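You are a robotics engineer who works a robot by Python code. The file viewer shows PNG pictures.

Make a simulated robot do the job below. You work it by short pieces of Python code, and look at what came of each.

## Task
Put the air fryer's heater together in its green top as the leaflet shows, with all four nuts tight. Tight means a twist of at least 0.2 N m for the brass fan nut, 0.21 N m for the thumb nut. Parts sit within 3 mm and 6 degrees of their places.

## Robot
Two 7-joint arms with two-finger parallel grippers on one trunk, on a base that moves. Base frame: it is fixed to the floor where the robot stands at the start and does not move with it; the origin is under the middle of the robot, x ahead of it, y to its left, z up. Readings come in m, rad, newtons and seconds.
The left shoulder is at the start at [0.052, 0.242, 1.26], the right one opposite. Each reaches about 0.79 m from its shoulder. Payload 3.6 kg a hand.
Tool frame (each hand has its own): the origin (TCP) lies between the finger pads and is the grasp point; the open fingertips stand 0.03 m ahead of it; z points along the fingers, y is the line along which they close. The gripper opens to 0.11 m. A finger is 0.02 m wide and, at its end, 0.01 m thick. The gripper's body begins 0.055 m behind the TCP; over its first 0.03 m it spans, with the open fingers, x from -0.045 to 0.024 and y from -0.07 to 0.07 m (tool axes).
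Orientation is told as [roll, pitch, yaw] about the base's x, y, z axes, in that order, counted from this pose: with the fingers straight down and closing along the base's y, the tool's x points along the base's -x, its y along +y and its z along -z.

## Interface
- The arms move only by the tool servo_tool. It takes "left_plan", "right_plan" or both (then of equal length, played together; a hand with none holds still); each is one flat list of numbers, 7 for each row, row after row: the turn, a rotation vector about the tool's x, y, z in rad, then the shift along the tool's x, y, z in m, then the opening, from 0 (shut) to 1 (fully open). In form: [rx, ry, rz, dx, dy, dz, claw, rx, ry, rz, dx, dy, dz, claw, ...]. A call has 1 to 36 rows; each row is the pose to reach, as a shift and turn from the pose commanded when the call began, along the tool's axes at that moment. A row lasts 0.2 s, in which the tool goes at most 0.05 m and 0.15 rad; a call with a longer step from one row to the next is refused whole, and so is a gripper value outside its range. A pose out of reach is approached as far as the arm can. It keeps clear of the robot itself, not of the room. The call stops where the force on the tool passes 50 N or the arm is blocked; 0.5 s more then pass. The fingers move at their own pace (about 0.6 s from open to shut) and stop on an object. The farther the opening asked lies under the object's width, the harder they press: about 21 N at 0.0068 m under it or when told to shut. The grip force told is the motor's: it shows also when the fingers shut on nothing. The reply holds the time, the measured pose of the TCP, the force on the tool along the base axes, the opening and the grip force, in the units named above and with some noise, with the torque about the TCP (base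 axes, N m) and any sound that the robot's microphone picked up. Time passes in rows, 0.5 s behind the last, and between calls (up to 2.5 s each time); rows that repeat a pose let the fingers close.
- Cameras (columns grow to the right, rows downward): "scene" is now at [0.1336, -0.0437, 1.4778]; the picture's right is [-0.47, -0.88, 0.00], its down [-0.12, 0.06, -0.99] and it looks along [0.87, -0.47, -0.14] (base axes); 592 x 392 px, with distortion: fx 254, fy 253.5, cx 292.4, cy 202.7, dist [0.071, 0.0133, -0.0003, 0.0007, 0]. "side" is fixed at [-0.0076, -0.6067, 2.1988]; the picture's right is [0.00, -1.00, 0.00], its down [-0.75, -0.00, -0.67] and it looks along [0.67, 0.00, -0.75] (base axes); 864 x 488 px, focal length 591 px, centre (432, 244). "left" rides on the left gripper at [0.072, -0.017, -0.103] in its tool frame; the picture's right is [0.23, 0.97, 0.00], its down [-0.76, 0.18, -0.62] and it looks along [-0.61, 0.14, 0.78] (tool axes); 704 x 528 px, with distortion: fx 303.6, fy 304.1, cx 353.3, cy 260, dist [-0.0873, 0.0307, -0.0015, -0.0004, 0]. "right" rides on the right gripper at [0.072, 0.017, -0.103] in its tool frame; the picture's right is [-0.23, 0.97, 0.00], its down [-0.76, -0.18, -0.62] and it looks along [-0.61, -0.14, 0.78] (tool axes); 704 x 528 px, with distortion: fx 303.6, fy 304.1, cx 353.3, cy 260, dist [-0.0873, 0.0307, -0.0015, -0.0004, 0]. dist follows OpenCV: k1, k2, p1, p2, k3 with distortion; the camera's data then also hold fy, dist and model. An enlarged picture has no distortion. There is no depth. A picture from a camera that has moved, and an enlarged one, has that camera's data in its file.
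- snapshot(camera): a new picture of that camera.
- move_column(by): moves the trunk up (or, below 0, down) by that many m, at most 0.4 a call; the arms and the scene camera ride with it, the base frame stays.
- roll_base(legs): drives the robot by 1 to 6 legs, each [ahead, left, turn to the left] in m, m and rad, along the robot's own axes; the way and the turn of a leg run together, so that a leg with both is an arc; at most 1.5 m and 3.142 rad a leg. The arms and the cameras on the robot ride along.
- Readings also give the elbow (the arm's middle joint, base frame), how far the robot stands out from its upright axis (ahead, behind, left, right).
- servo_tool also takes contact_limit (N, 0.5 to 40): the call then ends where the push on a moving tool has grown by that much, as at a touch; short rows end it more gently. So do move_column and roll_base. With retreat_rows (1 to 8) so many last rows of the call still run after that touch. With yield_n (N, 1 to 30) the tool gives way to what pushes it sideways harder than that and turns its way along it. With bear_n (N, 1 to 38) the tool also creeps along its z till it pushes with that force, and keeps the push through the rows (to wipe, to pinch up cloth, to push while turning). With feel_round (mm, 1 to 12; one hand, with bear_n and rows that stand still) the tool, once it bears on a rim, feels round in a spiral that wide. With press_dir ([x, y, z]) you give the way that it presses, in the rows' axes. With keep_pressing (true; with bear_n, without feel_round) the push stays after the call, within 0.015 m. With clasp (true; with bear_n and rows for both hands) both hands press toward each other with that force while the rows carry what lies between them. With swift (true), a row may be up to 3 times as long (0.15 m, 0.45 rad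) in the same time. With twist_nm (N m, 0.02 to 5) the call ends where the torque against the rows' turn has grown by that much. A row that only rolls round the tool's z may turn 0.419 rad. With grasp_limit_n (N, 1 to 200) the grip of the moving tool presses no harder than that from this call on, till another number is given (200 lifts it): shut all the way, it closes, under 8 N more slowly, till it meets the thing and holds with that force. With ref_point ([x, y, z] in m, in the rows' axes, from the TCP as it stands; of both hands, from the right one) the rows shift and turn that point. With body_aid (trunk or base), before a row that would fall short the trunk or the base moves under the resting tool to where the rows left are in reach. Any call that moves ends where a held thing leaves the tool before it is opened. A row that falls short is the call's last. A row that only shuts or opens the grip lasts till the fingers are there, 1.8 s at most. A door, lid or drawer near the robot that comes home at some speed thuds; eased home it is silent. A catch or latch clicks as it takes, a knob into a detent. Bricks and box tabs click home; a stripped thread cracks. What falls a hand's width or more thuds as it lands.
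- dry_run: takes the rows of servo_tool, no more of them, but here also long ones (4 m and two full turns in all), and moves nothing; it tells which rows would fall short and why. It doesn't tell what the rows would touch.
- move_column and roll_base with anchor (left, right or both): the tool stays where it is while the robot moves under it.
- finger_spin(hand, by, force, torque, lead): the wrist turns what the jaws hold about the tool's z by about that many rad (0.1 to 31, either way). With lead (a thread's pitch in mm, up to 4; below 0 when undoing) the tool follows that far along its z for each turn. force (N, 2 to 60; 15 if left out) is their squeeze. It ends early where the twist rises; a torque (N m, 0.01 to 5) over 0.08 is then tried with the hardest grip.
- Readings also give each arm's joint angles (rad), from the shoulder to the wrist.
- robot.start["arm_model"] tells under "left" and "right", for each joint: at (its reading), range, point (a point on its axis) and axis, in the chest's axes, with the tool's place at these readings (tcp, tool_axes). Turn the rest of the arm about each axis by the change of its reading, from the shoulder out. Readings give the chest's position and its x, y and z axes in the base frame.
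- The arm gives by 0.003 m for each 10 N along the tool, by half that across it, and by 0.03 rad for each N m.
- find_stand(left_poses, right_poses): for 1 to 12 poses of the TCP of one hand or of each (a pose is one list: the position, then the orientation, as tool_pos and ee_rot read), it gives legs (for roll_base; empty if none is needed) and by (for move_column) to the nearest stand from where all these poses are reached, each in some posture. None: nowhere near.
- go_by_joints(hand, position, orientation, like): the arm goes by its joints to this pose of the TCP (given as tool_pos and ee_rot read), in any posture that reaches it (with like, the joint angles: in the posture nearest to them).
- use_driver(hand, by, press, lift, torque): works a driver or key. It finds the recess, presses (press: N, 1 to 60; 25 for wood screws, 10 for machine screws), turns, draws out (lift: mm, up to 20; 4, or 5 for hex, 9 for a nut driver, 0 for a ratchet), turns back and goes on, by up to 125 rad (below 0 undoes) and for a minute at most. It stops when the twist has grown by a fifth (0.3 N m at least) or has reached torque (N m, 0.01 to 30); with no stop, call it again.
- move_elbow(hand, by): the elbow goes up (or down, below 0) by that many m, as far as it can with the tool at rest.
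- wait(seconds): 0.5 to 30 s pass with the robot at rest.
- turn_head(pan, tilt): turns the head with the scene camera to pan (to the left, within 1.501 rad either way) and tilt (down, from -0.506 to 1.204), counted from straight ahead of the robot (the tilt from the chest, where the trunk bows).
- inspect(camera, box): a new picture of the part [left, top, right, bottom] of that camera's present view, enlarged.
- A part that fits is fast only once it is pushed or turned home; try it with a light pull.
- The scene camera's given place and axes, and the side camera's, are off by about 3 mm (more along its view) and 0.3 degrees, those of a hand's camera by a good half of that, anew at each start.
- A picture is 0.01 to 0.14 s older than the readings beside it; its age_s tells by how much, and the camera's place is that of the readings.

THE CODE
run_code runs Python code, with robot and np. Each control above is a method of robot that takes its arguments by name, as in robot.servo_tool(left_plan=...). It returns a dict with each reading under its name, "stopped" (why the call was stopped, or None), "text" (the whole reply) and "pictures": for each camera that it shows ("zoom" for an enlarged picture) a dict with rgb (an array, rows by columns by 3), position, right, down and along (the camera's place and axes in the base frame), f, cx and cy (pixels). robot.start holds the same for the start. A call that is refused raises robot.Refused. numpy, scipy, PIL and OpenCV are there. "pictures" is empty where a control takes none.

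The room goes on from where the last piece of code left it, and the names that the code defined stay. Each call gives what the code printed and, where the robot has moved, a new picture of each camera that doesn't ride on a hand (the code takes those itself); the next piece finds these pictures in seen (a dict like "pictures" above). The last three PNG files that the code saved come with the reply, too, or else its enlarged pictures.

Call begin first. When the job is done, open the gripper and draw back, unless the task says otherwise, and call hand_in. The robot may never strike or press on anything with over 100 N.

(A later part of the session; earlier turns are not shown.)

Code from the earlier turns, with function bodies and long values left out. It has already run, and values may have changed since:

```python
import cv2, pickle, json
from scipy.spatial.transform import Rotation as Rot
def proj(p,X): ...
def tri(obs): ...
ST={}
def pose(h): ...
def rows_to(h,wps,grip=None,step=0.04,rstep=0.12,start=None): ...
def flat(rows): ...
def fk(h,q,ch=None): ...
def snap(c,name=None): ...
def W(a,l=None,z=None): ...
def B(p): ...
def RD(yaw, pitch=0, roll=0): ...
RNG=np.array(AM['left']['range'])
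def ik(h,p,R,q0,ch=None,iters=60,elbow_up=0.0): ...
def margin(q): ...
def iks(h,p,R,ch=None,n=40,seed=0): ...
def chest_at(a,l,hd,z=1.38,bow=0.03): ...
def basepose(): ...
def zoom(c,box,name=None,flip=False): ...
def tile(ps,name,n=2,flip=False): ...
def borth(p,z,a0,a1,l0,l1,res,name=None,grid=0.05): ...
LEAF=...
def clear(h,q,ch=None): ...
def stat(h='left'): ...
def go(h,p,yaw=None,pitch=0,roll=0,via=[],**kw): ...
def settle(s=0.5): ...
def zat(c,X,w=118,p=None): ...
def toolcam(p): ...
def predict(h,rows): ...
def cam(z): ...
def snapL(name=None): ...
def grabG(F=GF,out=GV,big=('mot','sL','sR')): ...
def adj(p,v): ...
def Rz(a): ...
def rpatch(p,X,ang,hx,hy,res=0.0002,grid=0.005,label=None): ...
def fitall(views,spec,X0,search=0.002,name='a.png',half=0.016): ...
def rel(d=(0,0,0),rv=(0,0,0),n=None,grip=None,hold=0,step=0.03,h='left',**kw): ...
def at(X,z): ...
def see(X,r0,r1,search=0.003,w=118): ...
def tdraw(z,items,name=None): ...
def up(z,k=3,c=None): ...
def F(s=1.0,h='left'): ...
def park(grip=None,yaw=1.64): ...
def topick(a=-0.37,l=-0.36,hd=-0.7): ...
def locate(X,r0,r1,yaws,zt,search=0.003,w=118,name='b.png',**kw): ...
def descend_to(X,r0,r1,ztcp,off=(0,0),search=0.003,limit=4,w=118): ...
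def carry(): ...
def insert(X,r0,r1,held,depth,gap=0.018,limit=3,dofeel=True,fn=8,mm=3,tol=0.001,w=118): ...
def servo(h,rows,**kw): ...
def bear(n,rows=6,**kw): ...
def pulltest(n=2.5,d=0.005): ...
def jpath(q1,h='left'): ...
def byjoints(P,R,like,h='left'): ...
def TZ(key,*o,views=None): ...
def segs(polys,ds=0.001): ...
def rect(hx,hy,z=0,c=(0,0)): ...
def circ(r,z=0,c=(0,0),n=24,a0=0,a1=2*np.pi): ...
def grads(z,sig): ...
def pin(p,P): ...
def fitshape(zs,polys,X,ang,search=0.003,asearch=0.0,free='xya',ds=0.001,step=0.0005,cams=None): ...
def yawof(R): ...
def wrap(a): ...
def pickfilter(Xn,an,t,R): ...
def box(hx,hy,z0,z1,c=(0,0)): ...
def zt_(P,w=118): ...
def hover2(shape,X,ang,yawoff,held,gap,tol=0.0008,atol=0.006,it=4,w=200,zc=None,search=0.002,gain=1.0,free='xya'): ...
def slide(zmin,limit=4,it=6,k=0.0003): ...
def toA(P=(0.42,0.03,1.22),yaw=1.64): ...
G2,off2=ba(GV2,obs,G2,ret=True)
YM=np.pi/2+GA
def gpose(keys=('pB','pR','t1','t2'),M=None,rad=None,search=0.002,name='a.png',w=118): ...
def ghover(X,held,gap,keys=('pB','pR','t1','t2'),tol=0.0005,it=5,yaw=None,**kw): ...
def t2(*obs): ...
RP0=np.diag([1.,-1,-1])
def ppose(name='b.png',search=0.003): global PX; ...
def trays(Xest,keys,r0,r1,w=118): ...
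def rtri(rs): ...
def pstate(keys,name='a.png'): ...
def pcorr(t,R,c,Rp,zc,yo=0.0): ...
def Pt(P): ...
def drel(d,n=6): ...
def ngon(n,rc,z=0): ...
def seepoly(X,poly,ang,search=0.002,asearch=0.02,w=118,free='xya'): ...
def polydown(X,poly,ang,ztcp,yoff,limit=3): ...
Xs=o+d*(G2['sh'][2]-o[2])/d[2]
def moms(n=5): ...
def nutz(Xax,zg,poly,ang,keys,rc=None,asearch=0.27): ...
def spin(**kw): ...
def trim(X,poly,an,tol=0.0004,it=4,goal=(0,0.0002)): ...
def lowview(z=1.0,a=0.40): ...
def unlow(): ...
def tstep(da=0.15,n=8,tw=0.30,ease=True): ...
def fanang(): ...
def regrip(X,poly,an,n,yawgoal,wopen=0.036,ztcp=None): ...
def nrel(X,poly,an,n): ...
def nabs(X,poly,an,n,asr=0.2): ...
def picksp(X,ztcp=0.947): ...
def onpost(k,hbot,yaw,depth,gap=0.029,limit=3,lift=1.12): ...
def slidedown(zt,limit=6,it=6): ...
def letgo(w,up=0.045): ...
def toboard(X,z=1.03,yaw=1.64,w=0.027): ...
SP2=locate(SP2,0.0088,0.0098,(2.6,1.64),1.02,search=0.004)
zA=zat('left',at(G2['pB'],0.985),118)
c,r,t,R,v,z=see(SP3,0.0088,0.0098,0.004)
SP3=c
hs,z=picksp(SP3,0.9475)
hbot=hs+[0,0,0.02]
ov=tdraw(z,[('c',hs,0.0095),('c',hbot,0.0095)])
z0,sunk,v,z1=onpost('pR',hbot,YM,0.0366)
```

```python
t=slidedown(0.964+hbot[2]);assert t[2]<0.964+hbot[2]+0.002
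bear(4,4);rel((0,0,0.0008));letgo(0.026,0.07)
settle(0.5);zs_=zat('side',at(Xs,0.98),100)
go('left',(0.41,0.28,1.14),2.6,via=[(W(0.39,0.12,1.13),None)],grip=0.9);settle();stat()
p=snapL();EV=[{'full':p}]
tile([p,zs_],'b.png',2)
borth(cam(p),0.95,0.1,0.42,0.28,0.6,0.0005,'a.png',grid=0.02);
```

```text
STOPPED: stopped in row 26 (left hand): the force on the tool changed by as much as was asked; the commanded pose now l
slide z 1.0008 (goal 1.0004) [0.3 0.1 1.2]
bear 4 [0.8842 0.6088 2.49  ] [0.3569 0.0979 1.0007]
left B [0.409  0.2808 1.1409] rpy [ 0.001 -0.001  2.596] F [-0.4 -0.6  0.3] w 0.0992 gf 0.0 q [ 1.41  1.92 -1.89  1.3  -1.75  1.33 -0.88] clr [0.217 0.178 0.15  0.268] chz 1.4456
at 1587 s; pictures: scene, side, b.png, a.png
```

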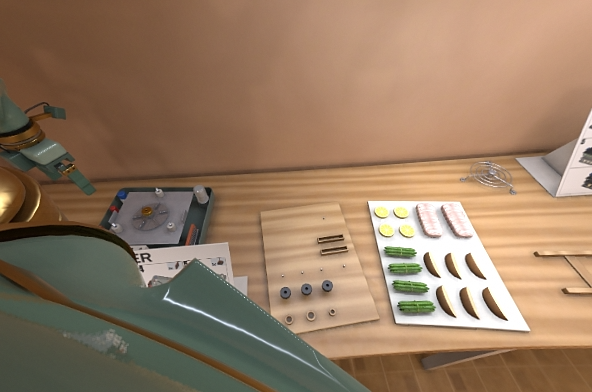

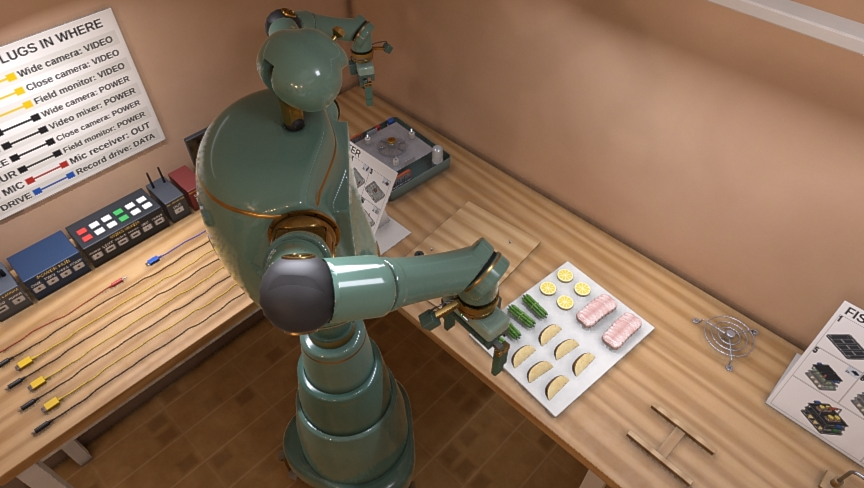

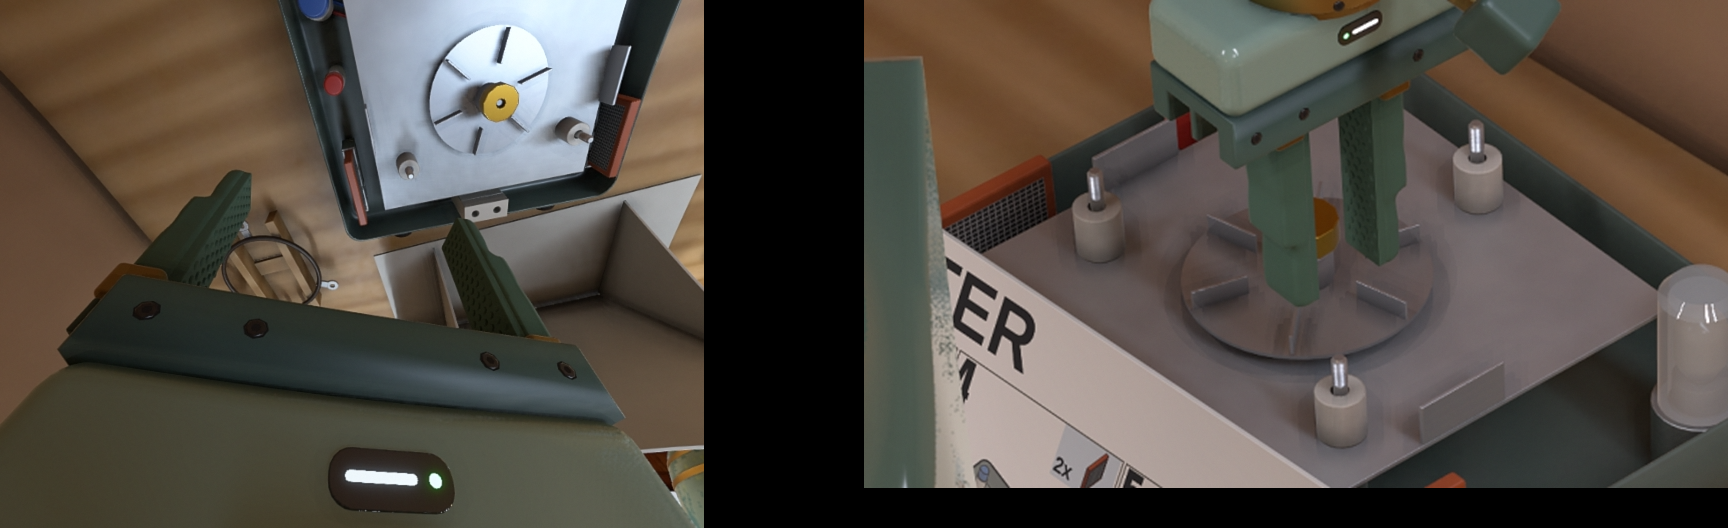

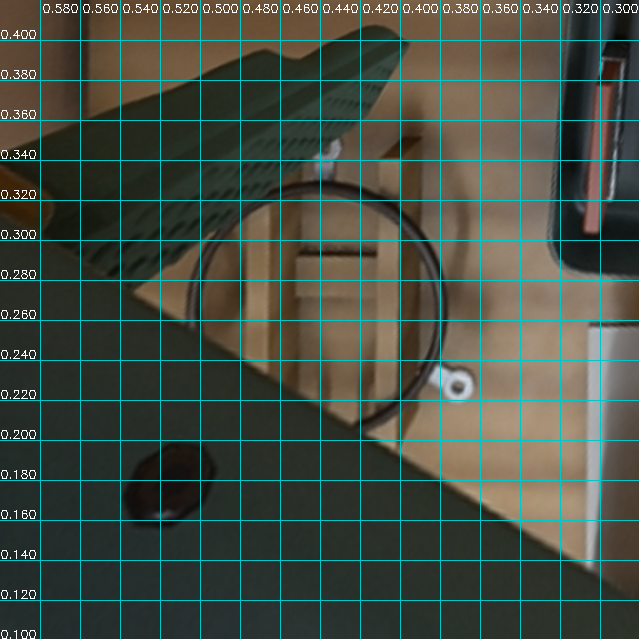

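```python
def wallclr(h,q,ch=None):
    t,R,pts,ax=fk(h,q,ch);P=B(pts);cam_=B(t+R@np.array([0.075,0,-0.11]));T_=B(t)
    body=[B(t+R@np.array([0,s*0.075,-0.07])) for s in (-1,1)]
    l=max(P[3][1]+0.07,P[5][1]+0.07,cam_[1]+0.04,max(b[1] for b in body)+0.02);a=max(P[3][0]+0.07,P[5][0]+0.07,cam_[0]+0.04,max(b[0] for b in body)+0.02)
    return np.array([0.6-l,0.625-a]),P
def check(wps):
    rows=rows_to('left',[(W(P),RD(y)) for P,y in wps],None,0.04,0.12);txt=robot.dry_run(left_plan=flat(rows))['text'][:200];m,q=predict('left',rows);wc,P=wallclr('left',q)
    print(wps[-1],txt,m.round(3),wc.round(3),q.round(2),'elbow',P[3].round(2),'wrist',P[5].round(2))
for y in (1.6,2.4,3.1,4.0):
    check([((0.30,0.43,1.14),y)]);check([((0.30,0.43,1.14),y),((0.265,0.44,0.975),y)])
print(LEAF)
```

```text
((0.3, 0.43, 1.14), 1.6) every row is in reach [0.22  0.155 0.093 0.116] [0.098 0.229] [ 1.47  2.13 -2.05  1.05 -1.57  1.31 -2.4 ] elbow [0.08 0.28 1.45] wrist [0.3  0.43 1.33]
((0.265, 0.44, 0.975), 1.6) every row is in reach [0.088 0.012 0.069 0.069] [0.088 0.264] [ 2.42  2.19 -2.55  0.47 -1.92  1.26 -2.68] elbow [0.11 0.24 1.3 ] wrist [0.27 0.44 1.17]
((0.3, 0.43, 1.14), 2.4) every row is in reach [0.222 0.155 0.093 0.17 ] [0.093 0.229] [ 1.48  2.13 -2.05  1.05 -1.58  1.32 -1.6 ] elbow [0.08 0.28 1.45] wrist [0.3  0.43 1.33]
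((0.265, 0.44, 0.975), 2.4) every row is in reach [0.088 0.012 0.069 0.125] [0.083 0.264] [ 2.42  2.19 -2.55  0.47 -1.92  1.26 -1.88] elbow [0.11 0.24 1.3 ] wrist [0.27 0.44 1.17]
((0.3, 0.43, 1.14), 3.1) every row is in reach [0.222 0.154 0.093 0.207] [0.073 0.209] [ 1.49  2.14 -2.05  1.05 -1.6   1.33 -0.9 ] elbow [0.08 0.29 1.45] wrist [0.3  0.43 1.33]
((0.265, 0.44, 0.975), 3.1) every row is in reach [0.088 0.012 0.069 0.169] [0.063 0.244] [ 2.42  2.19 -2.55  0.47 -1.92  1.26 -1.18] elbow [0.11 0.24 1.3 ] wrist [0.27 0.44 1.17]
((0.3, 0.43, 1.14), 4.0) every row is in reach [0.219 0.153 0.093 0.223] [0.071 0.235] [ 1.52  2.14 -2.04  1.05 -1.64  1.35  0.  ] elbow [0.08 0.29 1.44] wrist [0.3  0.43 1.33]
((0.265, 0.44, 0.975), 4.0) every row is in reach [0.088 0.012 0.069 0.198] [0.061 0.27 ] [ 2.42  2.19 -2.55  0.47 -1.92  1.26 -0.28] elbow [0.11 0.24 1.3 ] wrist [0.27 0.44 1.17]
[[ 0.03   -0.11    0.905 ]
 [ 0.03   -0.0957  0.905 ]
 [ 0.03   -0.0814  0.905 ]
 ...
 [ 0.18    0.2764  1.105 ]
 [ 0.18    0.2907  1.105 ]
 [ 0.18    0.305   1.105 ]]
at 1587 s; pictures: scene, side
```

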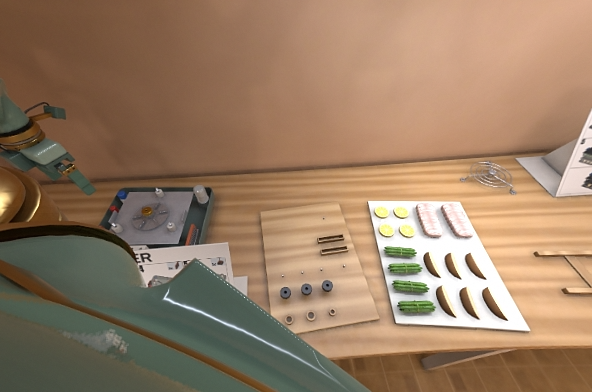

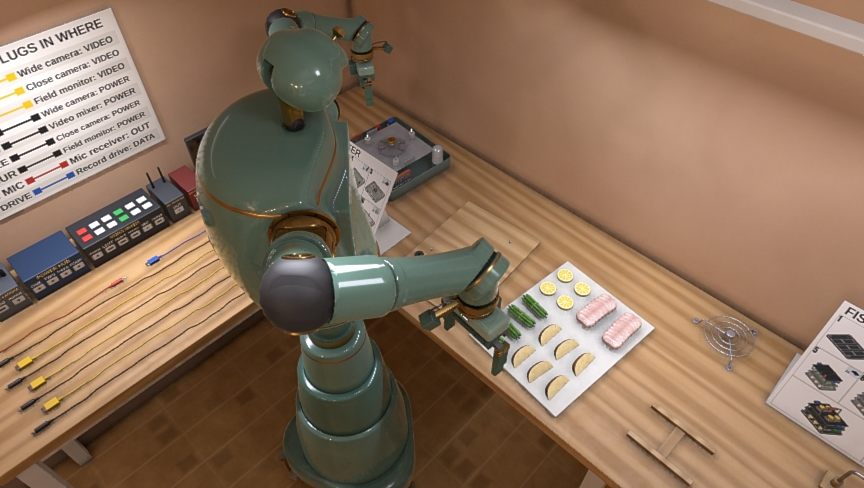

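```python
EF={'eB':np.array([0.346,0.438,0.95]),'eR':np.array([0.228,0.372,0.95]),'eL':np.array([0.226,0.512,0.95]),'neck':np.array([0.185,0.445,0.95]),'legs':np.array([0.16,0.445,0.94]),'ring':np.array([0.265,0.441,0.95])}
EV=[]
for P,y in [((0.27,0.41,1.16),1.7),((0.26,0.43,1.14),3.1),((0.27,0.43,1.15),4.2)]:
    check([(P,y)])
    go('left',P,y,grip=1.0);grabG(EF,EV,big=('ring',));stat()
tile([v['full'] for v in EV],'a.png',2)
tile([v[k] for v in EV for k in ('ring','legs') if k in v],'b.png',2)
```

```text
((0.27, 0.41, 1.16), 1.7) every row is in reach [0.223 0.158 0.06  0.104] [0.118 0.26 ] [ 1.37  2.28 -1.95  1.3  -1.63  1.3  -2.18] elbow [0.04 0.29 1.47] wrist [0.27 0.41 1.35]
['full', 'eB', 'eR', 'eL', 'neck', 'legs', 'ring']
left B [0.2713 0.4098 1.1592] rpy [-0.002 -0.001  1.704] F [-0.  -0.4  0.4] w 0.11 gf 0.1 q [ 1.35  2.28 -1.94  1.31 -1.61  1.29 -2.17] clr [0.257 0.161 0.059 0.104] chz 1.4434
((0.26, 0.43, 1.14), 3.1) every row is in reach [0.256 0.15  0.06  0.109] [0.074 0.251] [ 1.44  2.27 -2.02  1.21 -1.61  1.28 -0.86] elbow [0.04 0.29 1.46] wrist [0.26 0.43 1.33]
['full', 'eB', 'eR', 'eL', 'neck', 'legs', 'ring']
left B [0.259  0.4304 1.1409] rpy [-0.003  0.001  3.099] F [ 0.5 -0.2 -0.5] w 0.11 gf 0.1 q [ 1.48  2.28 -2.02  1.2  -1.66  1.3  -0.86] clr [0.253 0.148 0.069 0.174] chz 1.4468
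((0.27, 0.43, 1.15), 4.2) every row is in reach [0.249 0.149 0.069 0.18 ] [0.064 0.269] [ 1.49  2.26 -1.99  1.18 -1.7   1.35  0.23] elbow [0.04 0.29 1.45] wrist [0.27 0.43 1.34]
['full', 'eB', 'eR', 'eL', 'neck', 'legs', 'ring']
left B [0.2697 0.4303 1.149 ] rpy [ 0.001  0.    -2.081] F [-0.1  0.2 -0.5] w 0.11 gf 0.2 q [ 1.47  2.26 -1.98  1.18 -1.67  1.34  0.23] clr [0.251 0.157 0.074 0.208] chz 1.4459
at 1596 s; pictures: scene, side, a.png, b.png
```

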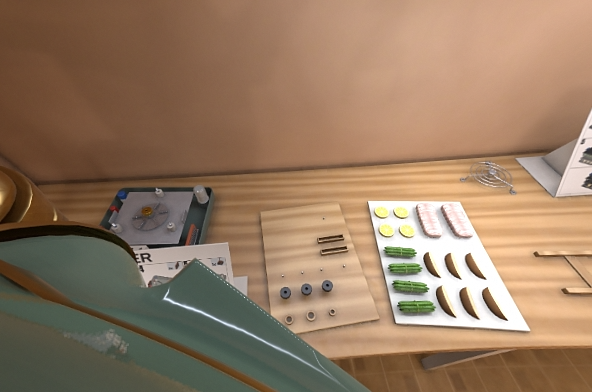

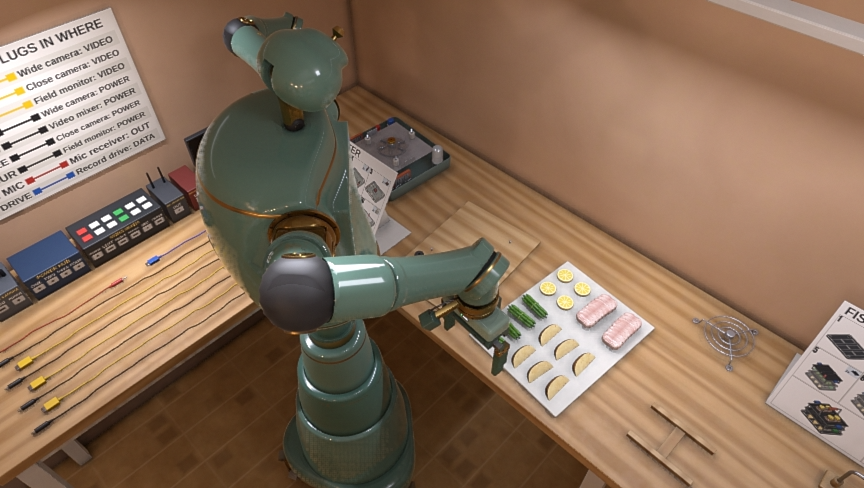

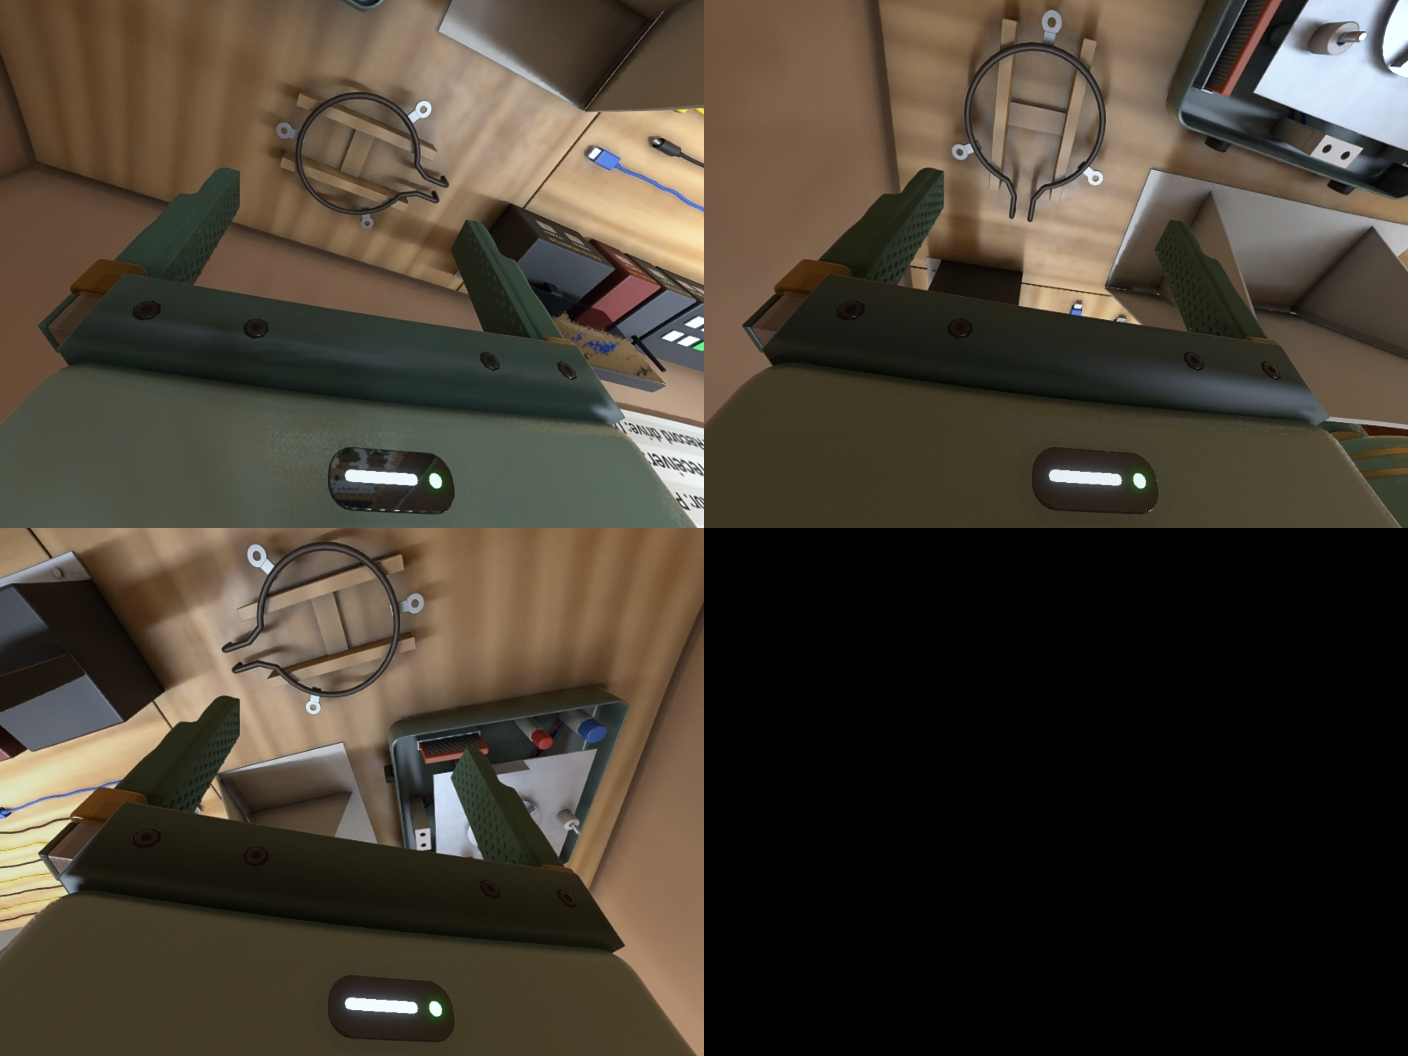

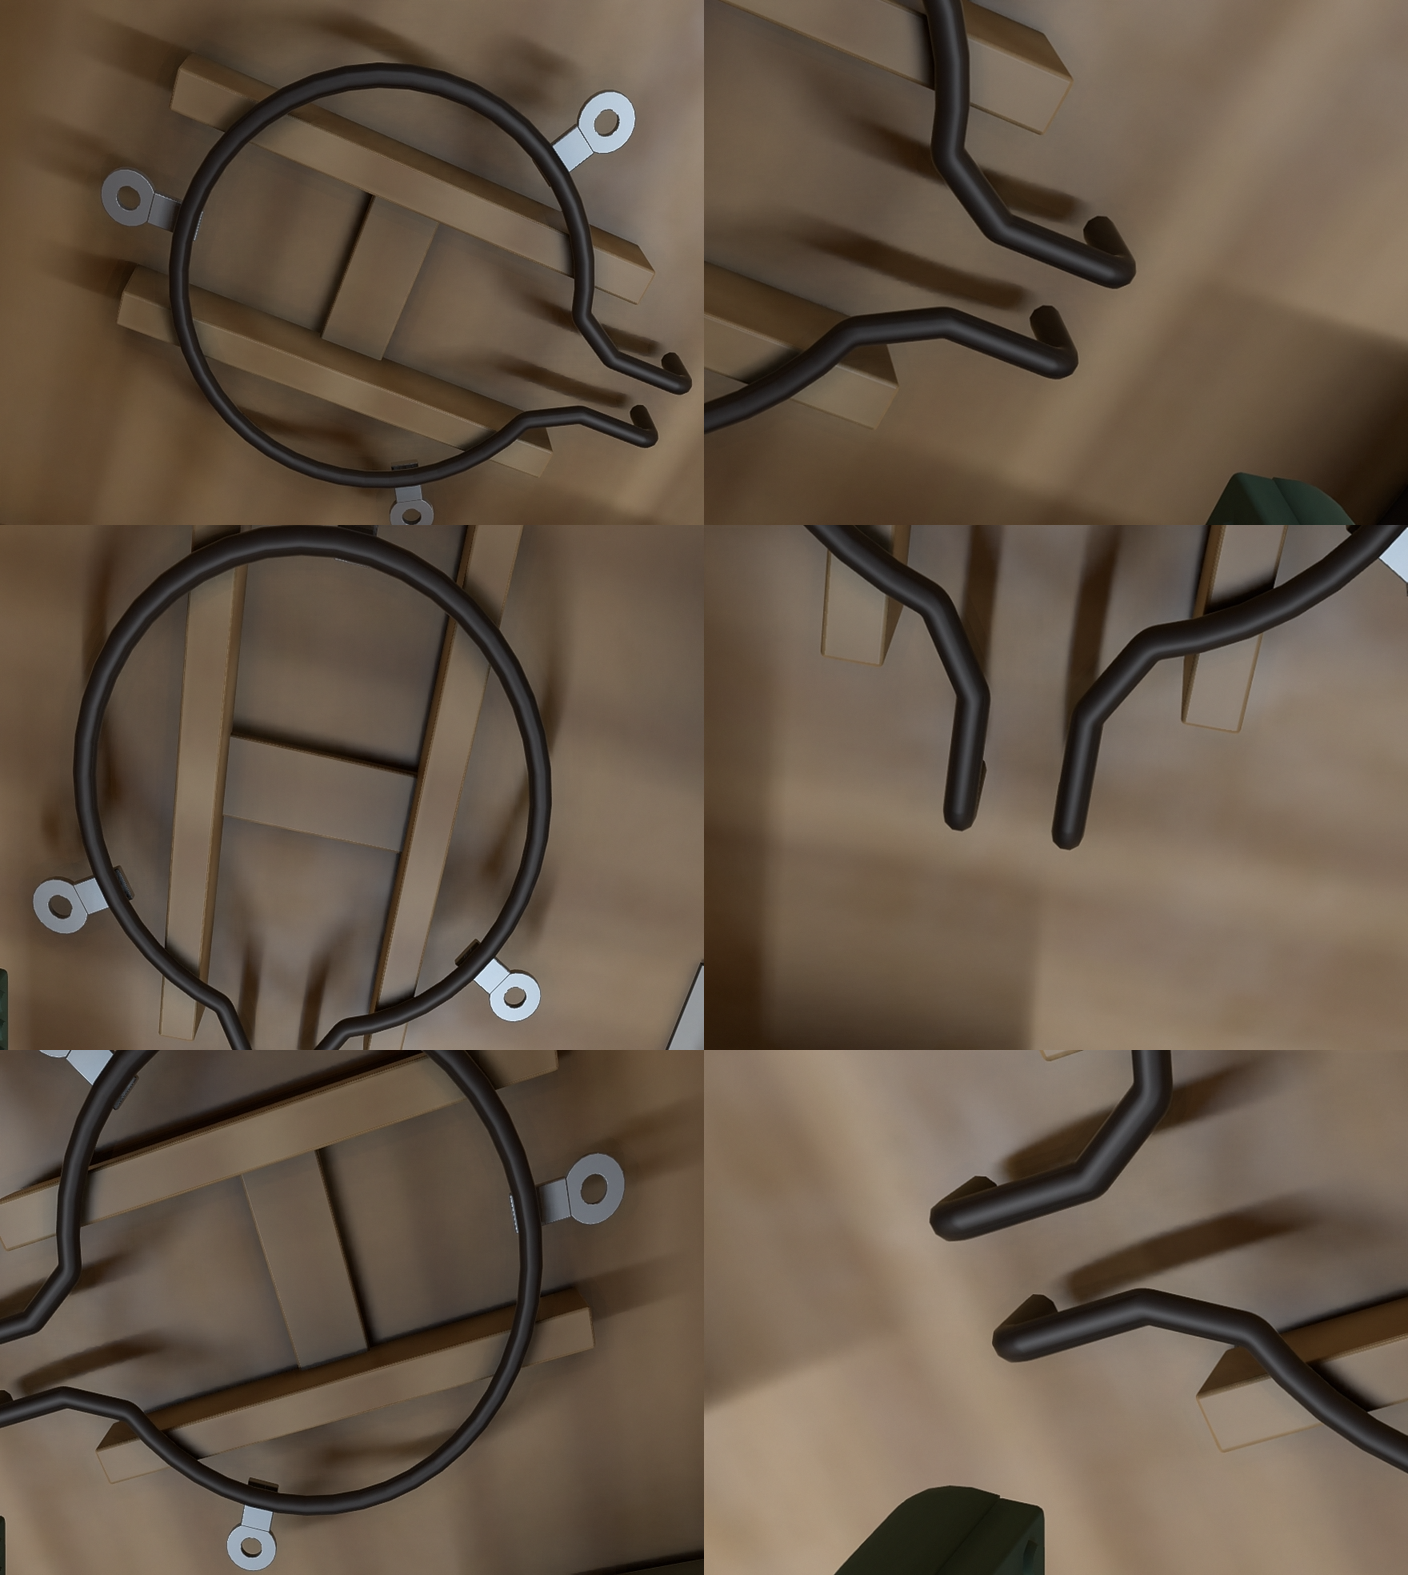

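```python
T2=lambda *o: (lambda X,e:(B(X),round(e.max()*1000,2)))(*tri([(cam(EV[i][k]),u,v) for i,k,u,v in o]))
E0={'eB':T2((0,'ring',127,197),(2,'ring',595,138))[0],'eR':T2((0,'ring',607,121),(1,'ring',515,470),(2,'ring',251,496))[0],'eL':T2((0,'ring',412,515),(1,'ring',60,380))[0]}
PE,vv=fitall(EV,{k:(k,0.0082,0.0098) for k in E0},E0,search=0.002);print(PE)
EC=np.mean(list(PE.values()),0);EA=np.arctan2(*(PE['eB']-EC)[[1,0]]);print('centre',EC,'ang',EA,[np.linalg.norm(v-EC).round(4) for v in PE.values()])
b2e=lambda X:((np.array(X)-EC)@Rz(EA)).round(4)
def T3(*o):
    X,e=tri([(adj(EV[i][k],vv[i]),u,v) for i,k,u,v in o]);return b2e(B(X)),round(e.max()*1000,2)
print('bendR',T3((0,'legs',414,270),(2,'legs',306,293),(1,'legs',364,307)))
print('bendL',T3((0,'legs',356,360),(2,'legs',244,172),(1,'legs',257,287)))
print('tipR',T3((0,'legs',394,230),(2,'legs',338,259)))
print('tipL',T3((0,'legs',341,320),(2,'legs',279,140)))
print('kneeR',T3((0,'legs',297,229),(2,'legs',438,255),(1,'legs',381,190)))
print('knee2R',T3((0,'legs',245,156),(2,'legs',553,280),(1,'legs',447,117)))
print('rail R front corner',T3((0,'legs',368,78),(2,'legs',521,400)))
ii=[0,1,2];best=[]
for rr in np.arange(0.058,0.070,0.002):
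    X,an,vs=fitshape([EV[i]['ring'] for i in ii],[[(r*np.cos(a),r*np.sin(a),0) for a in np.linspace(-2.7,2.7,60)] for r in (rr-0.003,rr+0.003)],EC+[0,0,0.007],EA,search=0.0,free='xyz',cams=[adj(EV[i]['ring'],vv[i]) for i in ii],ds=0.002) if False else (None,None,None)
tile([rpatch(adj(EV[i]['ring'],vv[i]),EC+[0,0,0.007],EA,0.1,0.09,res=0.0003,grid=0.01) for i in (0,1,2)],'b.png',2)
```

```text
ba rms 0.09 bad []
{'eB': array([0.3358, 0.4508, 0.9306]), 'eR': array([0.2081, 0.3797, 0.9305]), 'eL': array([0.2104, 0.5258, 0.9307])}
centre [0.2514 0.4521 0.9306] ang -0.015406765296944567 [np.float64(0.0844), np.float64(0.0844), np.float64(0.0844)]
bendR (array([-0.1076, -0.0109,  0.0007]), np.float64(0.21))
bendL (array([-0.1075,  0.0108,  0.0007]), np.float64(0.42))
tipR (array([-0.1082, -0.0108, -0.0201]), np.float64(0.2))
tipL (array([-0.1086,  0.0114, -0.0203]), np.float64(0.34))
kneeR (array([-0.0799, -0.0105,  0.0033]), np.float64(0.38))
knee2R (array([-0.062 , -0.0201,  0.0043]), np.float64(0.88))
rail R front corner (array([-0.0786, -0.0405, -0.0009]), np.float64(0.26))
at 1596 s; pictures: a.png, b.png
```

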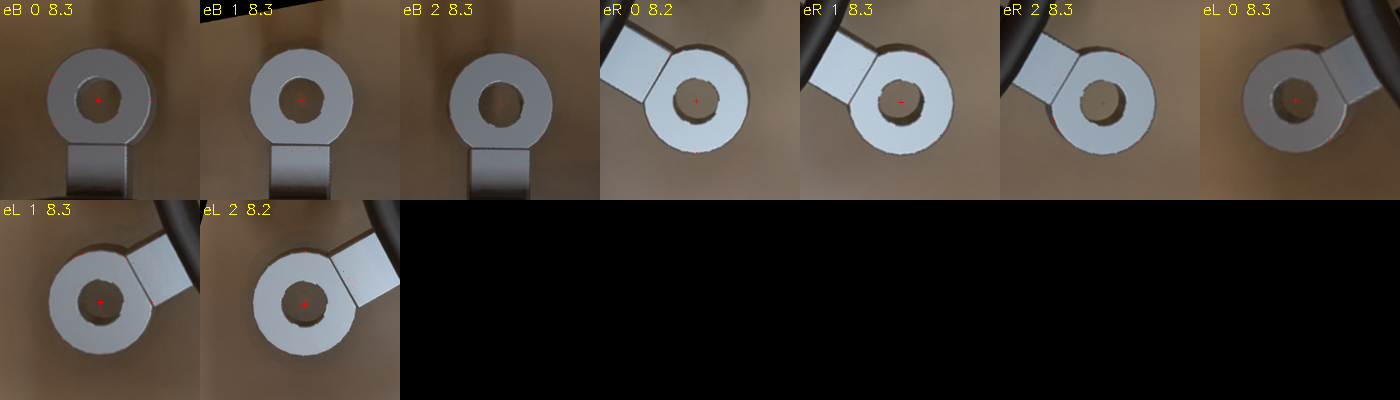

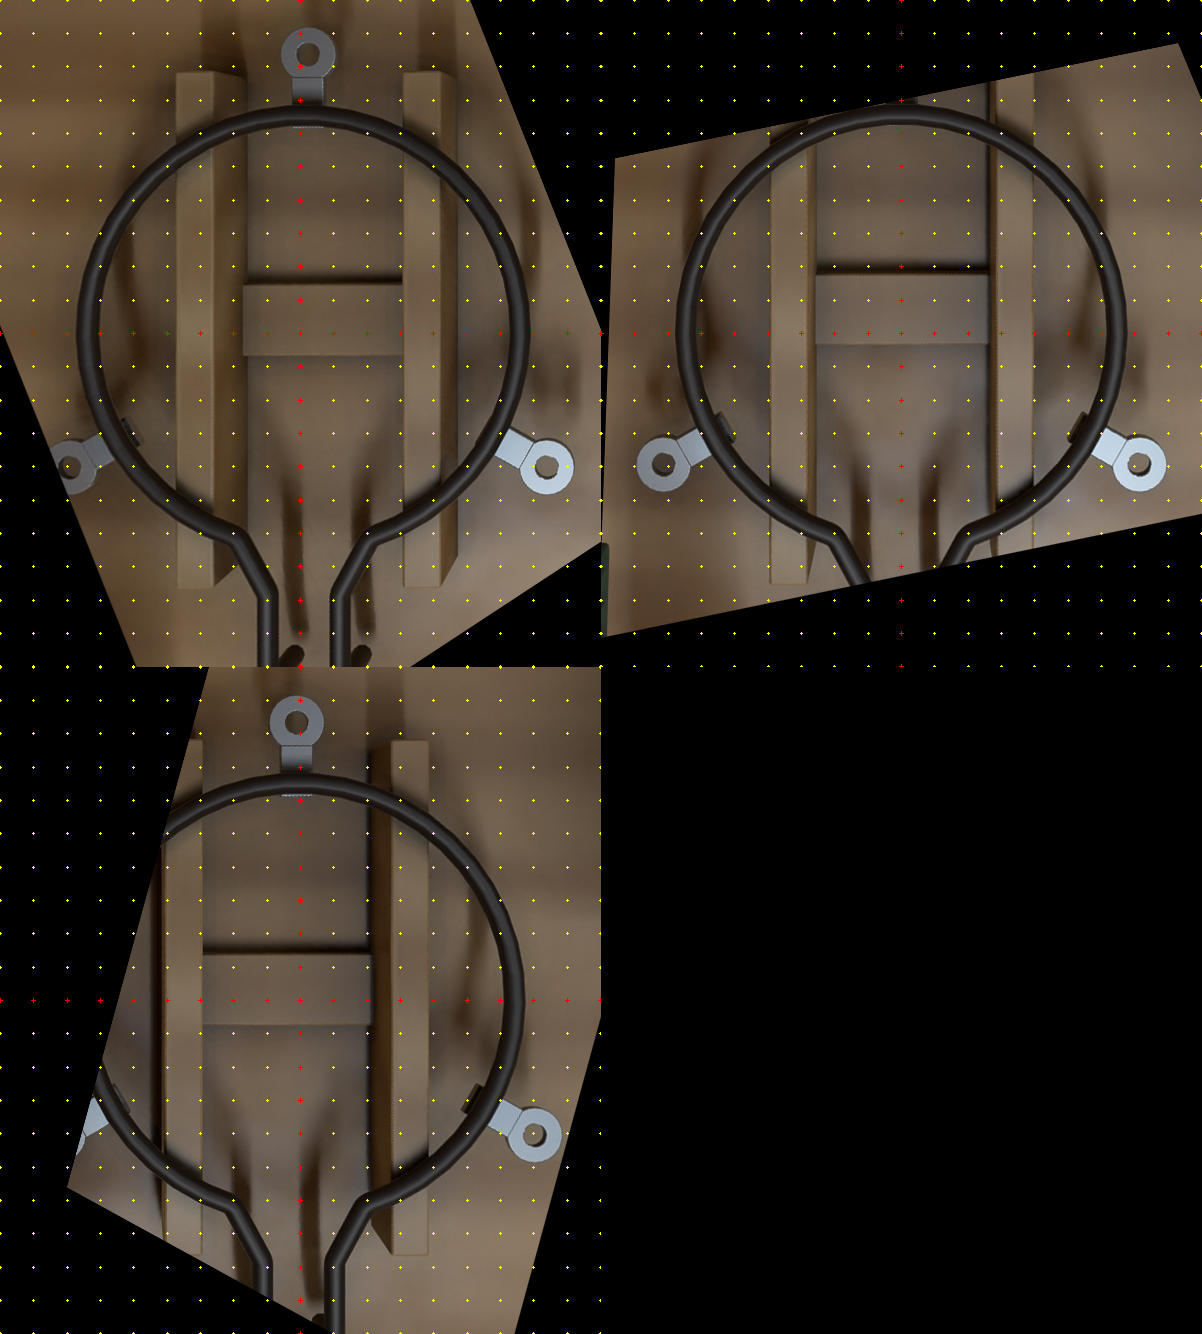

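```python
EM={'eB':np.array([0.0845,0,0]),'eL':np.array([-0.04225,0.0732,0]),'eR':np.array([-0.04225,-0.0732,0])}
tc=toolcam(EV[1]['full']);ims=[];th=np.linspace(0,2*np.pi,25)
for beta in (0,0.2):
    for phi in (-0.2,0,0.2):
        im=EV[1]['full']['rgb'][:360].copy();Rt=Rot.from_euler('y',-beta).as_matrix()@Rz(phi)@RP0;o=np.array([0,0,0.0245])
        for k,P in EM.items():
            cv2.polylines(im,[proj(tc,o+(P+0.0083*np.c_[np.cos(th),np.sin(th),0*th])@Rt.T).astype(np.int32)],False,(255,0,0),1)
        ring=np.array([(0.0655*np.cos(a),0.0655*np.sin(a),0.003) for a in np.linspace(-2.83,2.83,40)]);ring=np.vstack([[(-0.108,-0.011,0.003),(-0.08,-0.011,0.003)],ring,[(-0.08,0.011,0.003),(-0.108,0.011,0.003)]])
        cv2.polylines(im,[proj(tc,o+ring@Rt.T).astype(np.int32)],False,(0,255,255),1);cv2.putText(im,'b %.1f phi %.1f'%(beta,phi),(5,350),0,0.7,(255,255,0),2);ims.append(im)
tile(ims,'a.png',2)
print(RNG)
bp=basepose();P=EC+[0,0,0.0245]
for cz in (1.45,1.40,1.36,1.32):
    ch=chest_at(*bp,cz,0.0115);best=[]
    for q in iks('left',W(P),RD(np.pi+EA),ch,n=60):
        q=np.array(q[0] if isinstance(q,tuple) else q);best.append((clear('left',q,ch)[:2].min(),margin(q),q))
    best.sort(key=lambda x:-x[0])
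    for c_,m_,q in [b for b in best if b[1]>0.1][:4]: print(cz,round(c_,3),round(m_,2),q.round(2),wallclr('left',q,ch)[1][3].round(2))
```

```text
[[-1.1519  2.9671]
 [-0.4014  2.5656]
 [-2.5656  2.5656]
 [ 0.0349  2.5133]
 [-2.8623  2.8623]
 [-2.8623  2.8623]
 [-3.002   3.002 ]]
1.4 0.016 0.17 [-0.82  1.33 -0.87  0.59 -2.69 -0.96  2.22] [0.15 0.24 1.32]
1.4 0.016 0.35 [-0.8   1.33 -0.91  0.59 -0.04  0.96 -1.44] [0.16 0.24 1.32]
1.4 0.016 0.4 [ 2.38  1.81  2.17  0.59  0.01  0.96 -1.45] [0.16 0.24 1.32]
1.4 0.016 0.31 [-0.71  1.34 -1.09  0.59 -2.56 -0.97  2.18] [0.16 0.24 1.32]
1.36 0.022 0.13 [ 1.91  1.65  2.44  0.81 -2.35 -0.95  2.05] [0.18 0.24 1.32]
1.36 0.021 0.11 [-1.05  1.5  -0.94  0.81  0.34  0.96 -1.62] [0.18 0.23 1.32]
1.36 0.021 0.52 [ 2.23  1.63  2.04  0.81  0.37  0.97 -1.63] [0.19 0.23 1.32]
1.36 0.019 0.28 [ 0.12  1.5  -2.29  0.81 -2.04 -1.02  1.97] [0.2  0.22 1.31]
1.32 0.022 0.39 [ 0.14  1.65 -2.18  0.94 -2.21 -0.98  1.98] [0.2  0.23 1.32]
1.32 0.021 0.55 [-0.07  1.64 -2.01  0.94 -2.15 -1.    1.96] [0.2  0.23 1.32]
1.32 0.02 0.72 [ 2.24  1.5   1.84  0.94  0.59  1.05 -1.79] [0.21 0.22 1.31]
1.32 0.02 0.55 [ 2.04  1.5   2.01  0.94 -1.94 -1.07  1.91] [0.21 0.22 1.31]
at 1596 s; pictures: a.png
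```

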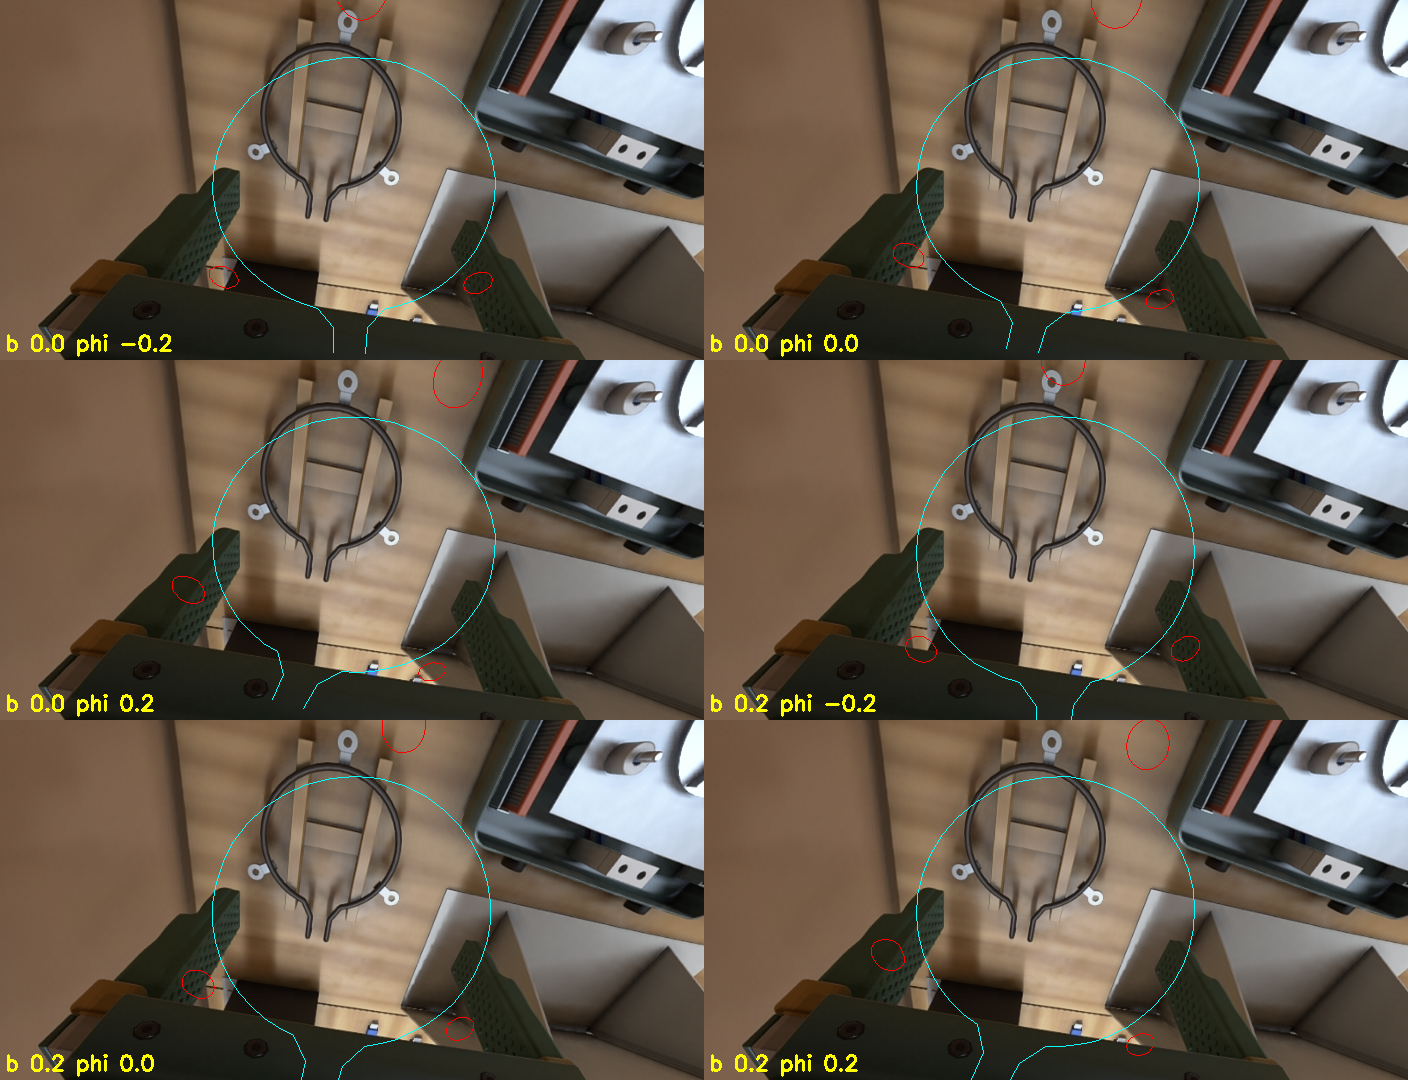

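```python
def swivel(P,R,ch,seeds):
    out=[]
    for q0 in seeds:
        q,ok=ik('left',W(P),R,q0,ch,80)
        if ok: out.append((clear('left',q,ch)[:3].min(),margin(q),q))
    out.sort(key=lambda x:-x[0]);return out
seeds=[[a,b,c,0.8,e,1.0,-1.4] for a,b,c,e in [(2.4,2.2,-2.5,-1.9),(1.5,2.2,-2.0,-1.6),(0.8,2.1,-1.4,-1.4),(0.3,2.0,-1.0,-1.2),(0.0,1.9,-0.9,-0.9),(-0.4,1.7,-0.8,-0.5),(-0.8,1.5,-0.6,-0.3),(-0.8,1.3,-0.9,0),(0,1.5,-1.7,0),(0.5,1.6,-2.2,0),(-0.3,1.4,-1.7,0.4),(0.3,1.8,-1.6,-0.5)]]
P=EC+[0,0,0.0245]
for bp_ in (tuple(basepose()),(-0.2,-0.19,-0.55),(-0.22,-0.19,-0.45)):
  for cz in (1.40,1.35):
    for pit in (0,0.2,-0.2):
        ch=chest_at(*bp_,cz,0.0115);o=[x for x in swivel(P,RD(np.pi+EA+0.12,pit),ch,seeds) if x[1]>0.1]
        if o: print(np.round(bp_,2),cz,pit,round(o[0][0],3),o[0][2].round(2),wallclr('left',o[0][2],ch)[1][[3,5]].round(2).tolist())
        else: print(np.round(bp_,2),cz,pit,'none')
```

```text
[-0.17 -0.19 -0.7 ] 1.4 0 0.017 [-0.9   1.31 -0.7   0.59 -0.18  0.95 -1.27] [[0.15, 0.25, 1.32], [0.25, 0.45, 1.15]]
[-0.17 -0.19 -0.7 ] 1.4 0.2 0.027 [ 2.04  2.28 -2.46  0.81 -1.52  0.97 -0.94] [[0.05, 0.27, 1.3], [0.21, 0.45, 1.14]]
[-0.17 -0.19 -0.7 ] 1.4 -0.2 none
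[-0.17 -0.19 -0.7 ] 1.35 0 0.021 [-0.37  1.55 -1.72  0.85  0.48  1.   -1.57] [[0.2, 0.23, 1.32], [0.25, 0.45, 1.15]]
[-0.17 -0.19 -0.7 ] 1.35 0.2 0.035 [ 1.64  2.2  -2.46  1.   -1.11  0.82 -0.9 ] [[0.05, 0.29, 1.32], [0.21, 0.45, 1.14]]
[-0.17 -0.19 -0.7 ] 1.35 -0.2 0.014 [-0.21  1.44 -1.87  0.57  0.08  1.25 -1.36] [[0.19, 0.23, 1.29], [0.29, 0.46, 1.14]]
[-0.2  -0.19 -0.55] 1.4 0 0.008 [-0.21  1.3  -0.84  0.42 -0.91  1.11 -1.03] [[0.1, 0.26, 1.29], [0.25, 0.45, 1.15]]
[-0.2  -0.19 -0.55] 1.4 0.2 0.031 [-0.71  1.42 -0.61  0.75 -0.28  0.7  -1.15] [[0.09, 0.28, 1.34], [0.21, 0.45, 1.14]]
[-0.2  -0.19 -0.55] 1.4 -0.2 none
[-0.2  -0.19 -0.55] 1.35 0 0.021 [-0.89  1.57 -0.53  0.75 -0.44  0.96 -1.05] [[0.11, 0.27, 1.32], [0.25, 0.45, 1.15]]
[-0.2  -0.19 -0.55] 1.35 0.2 0.042 [ 2.17  2.15 -2.33  0.96 -1.94  1.2  -0.75] [[-0.01, 0.3, 1.25], [0.21, 0.45, 1.14]]
[-0.2  -0.19 -0.55] 1.35 -0.2 none
[-0.22 -0.19 -0.45] 1.4 0 none
[-0.22 -0.19 -0.45] 1.4 0.2 0.035 [-0.23  1.32 -0.55  0.63 -1.1   0.88 -0.87] [[0.04, 0.29, 1.3], [0.21, 0.45, 1.14]]
[-0.22 -0.19 -0.45] 1.4 -0.2 none
[-0.22 -0.19 -0.45] 1.35 0 0.019 [-0.11  1.37 -0.49  0.59 -1.5   1.27 -0.85] [[0.05, 0.28, 1.27], [0.25, 0.45, 1.15]]
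[-0.22 -0.19 -0.45] 1.35 0.2 0.039 [ 1.08  1.58 -2.22  0.87 -0.61  0.74 -0.91] [[0.05, 0.29, 1.32], [0.21, 0.45, 1.14]]
[-0.22 -0.19 -0.45] 1.35 -0.2 none
at 1596 s; pictures: none, as the robot has not moved
```

```python
go('left',(0.40,0.05,1.18),3.1,via=[(W(0.38,0.35,1.18),RD(3.1))],grip=0.096/0.11);settle();stat()
def armov(p,r=0.055):
    q=ST['left_joint angles'];t,R,pts,ax=fk('left',q);im=p['rgb'].copy();c=p['position']
    for i,j in ((1,3),(3,5)):
        for s in np.linspace(0,1,9):
            X=pts[i]+(pts[j]-pts[i])*s;n=np.cross(pts[j]-pts[i],X-c);n/=np.linalg.norm(n)
            for rr,col in ((r,(255,0,0)),(0.04,(255,255,0))):
                for sg in (-1,1):
                    u,v=proj(p,X+sg*rr*n)[0];cv2.circle(im,(int(u),int(v)),2,col,-1)
    for L in ([(0.03,0.305,0.905),(0.18,0.305,1.178),(0.18,-0.11,1.178),(0.03,-0.11,0.905)],):
        cv2.polylines(im,[proj(p,W(np.array(L))).astype(np.int32)],True,(0,255,0),1)
    return im
pp=snap('side');zs_=zoom('side',[250,0,450,113]);zc_=zoom('scene',[0,40,280,225])
tile([armov(zs_),armov(zc_)],'a.png',1)
```

```text
left B [0.3981 0.0491 1.1824] rpy [ 0.    -0.002  3.097] F [-0.1 -0.2  0.2] w 0.0959 gf 0.1 q [ 1.3   1.76 -1.58  1.89 -2.06  1.53  0.35] clr [0.218 0.204 0.138 0.278] chz 1.4462
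at 1600 s; pictures: scene, side, a.png
```

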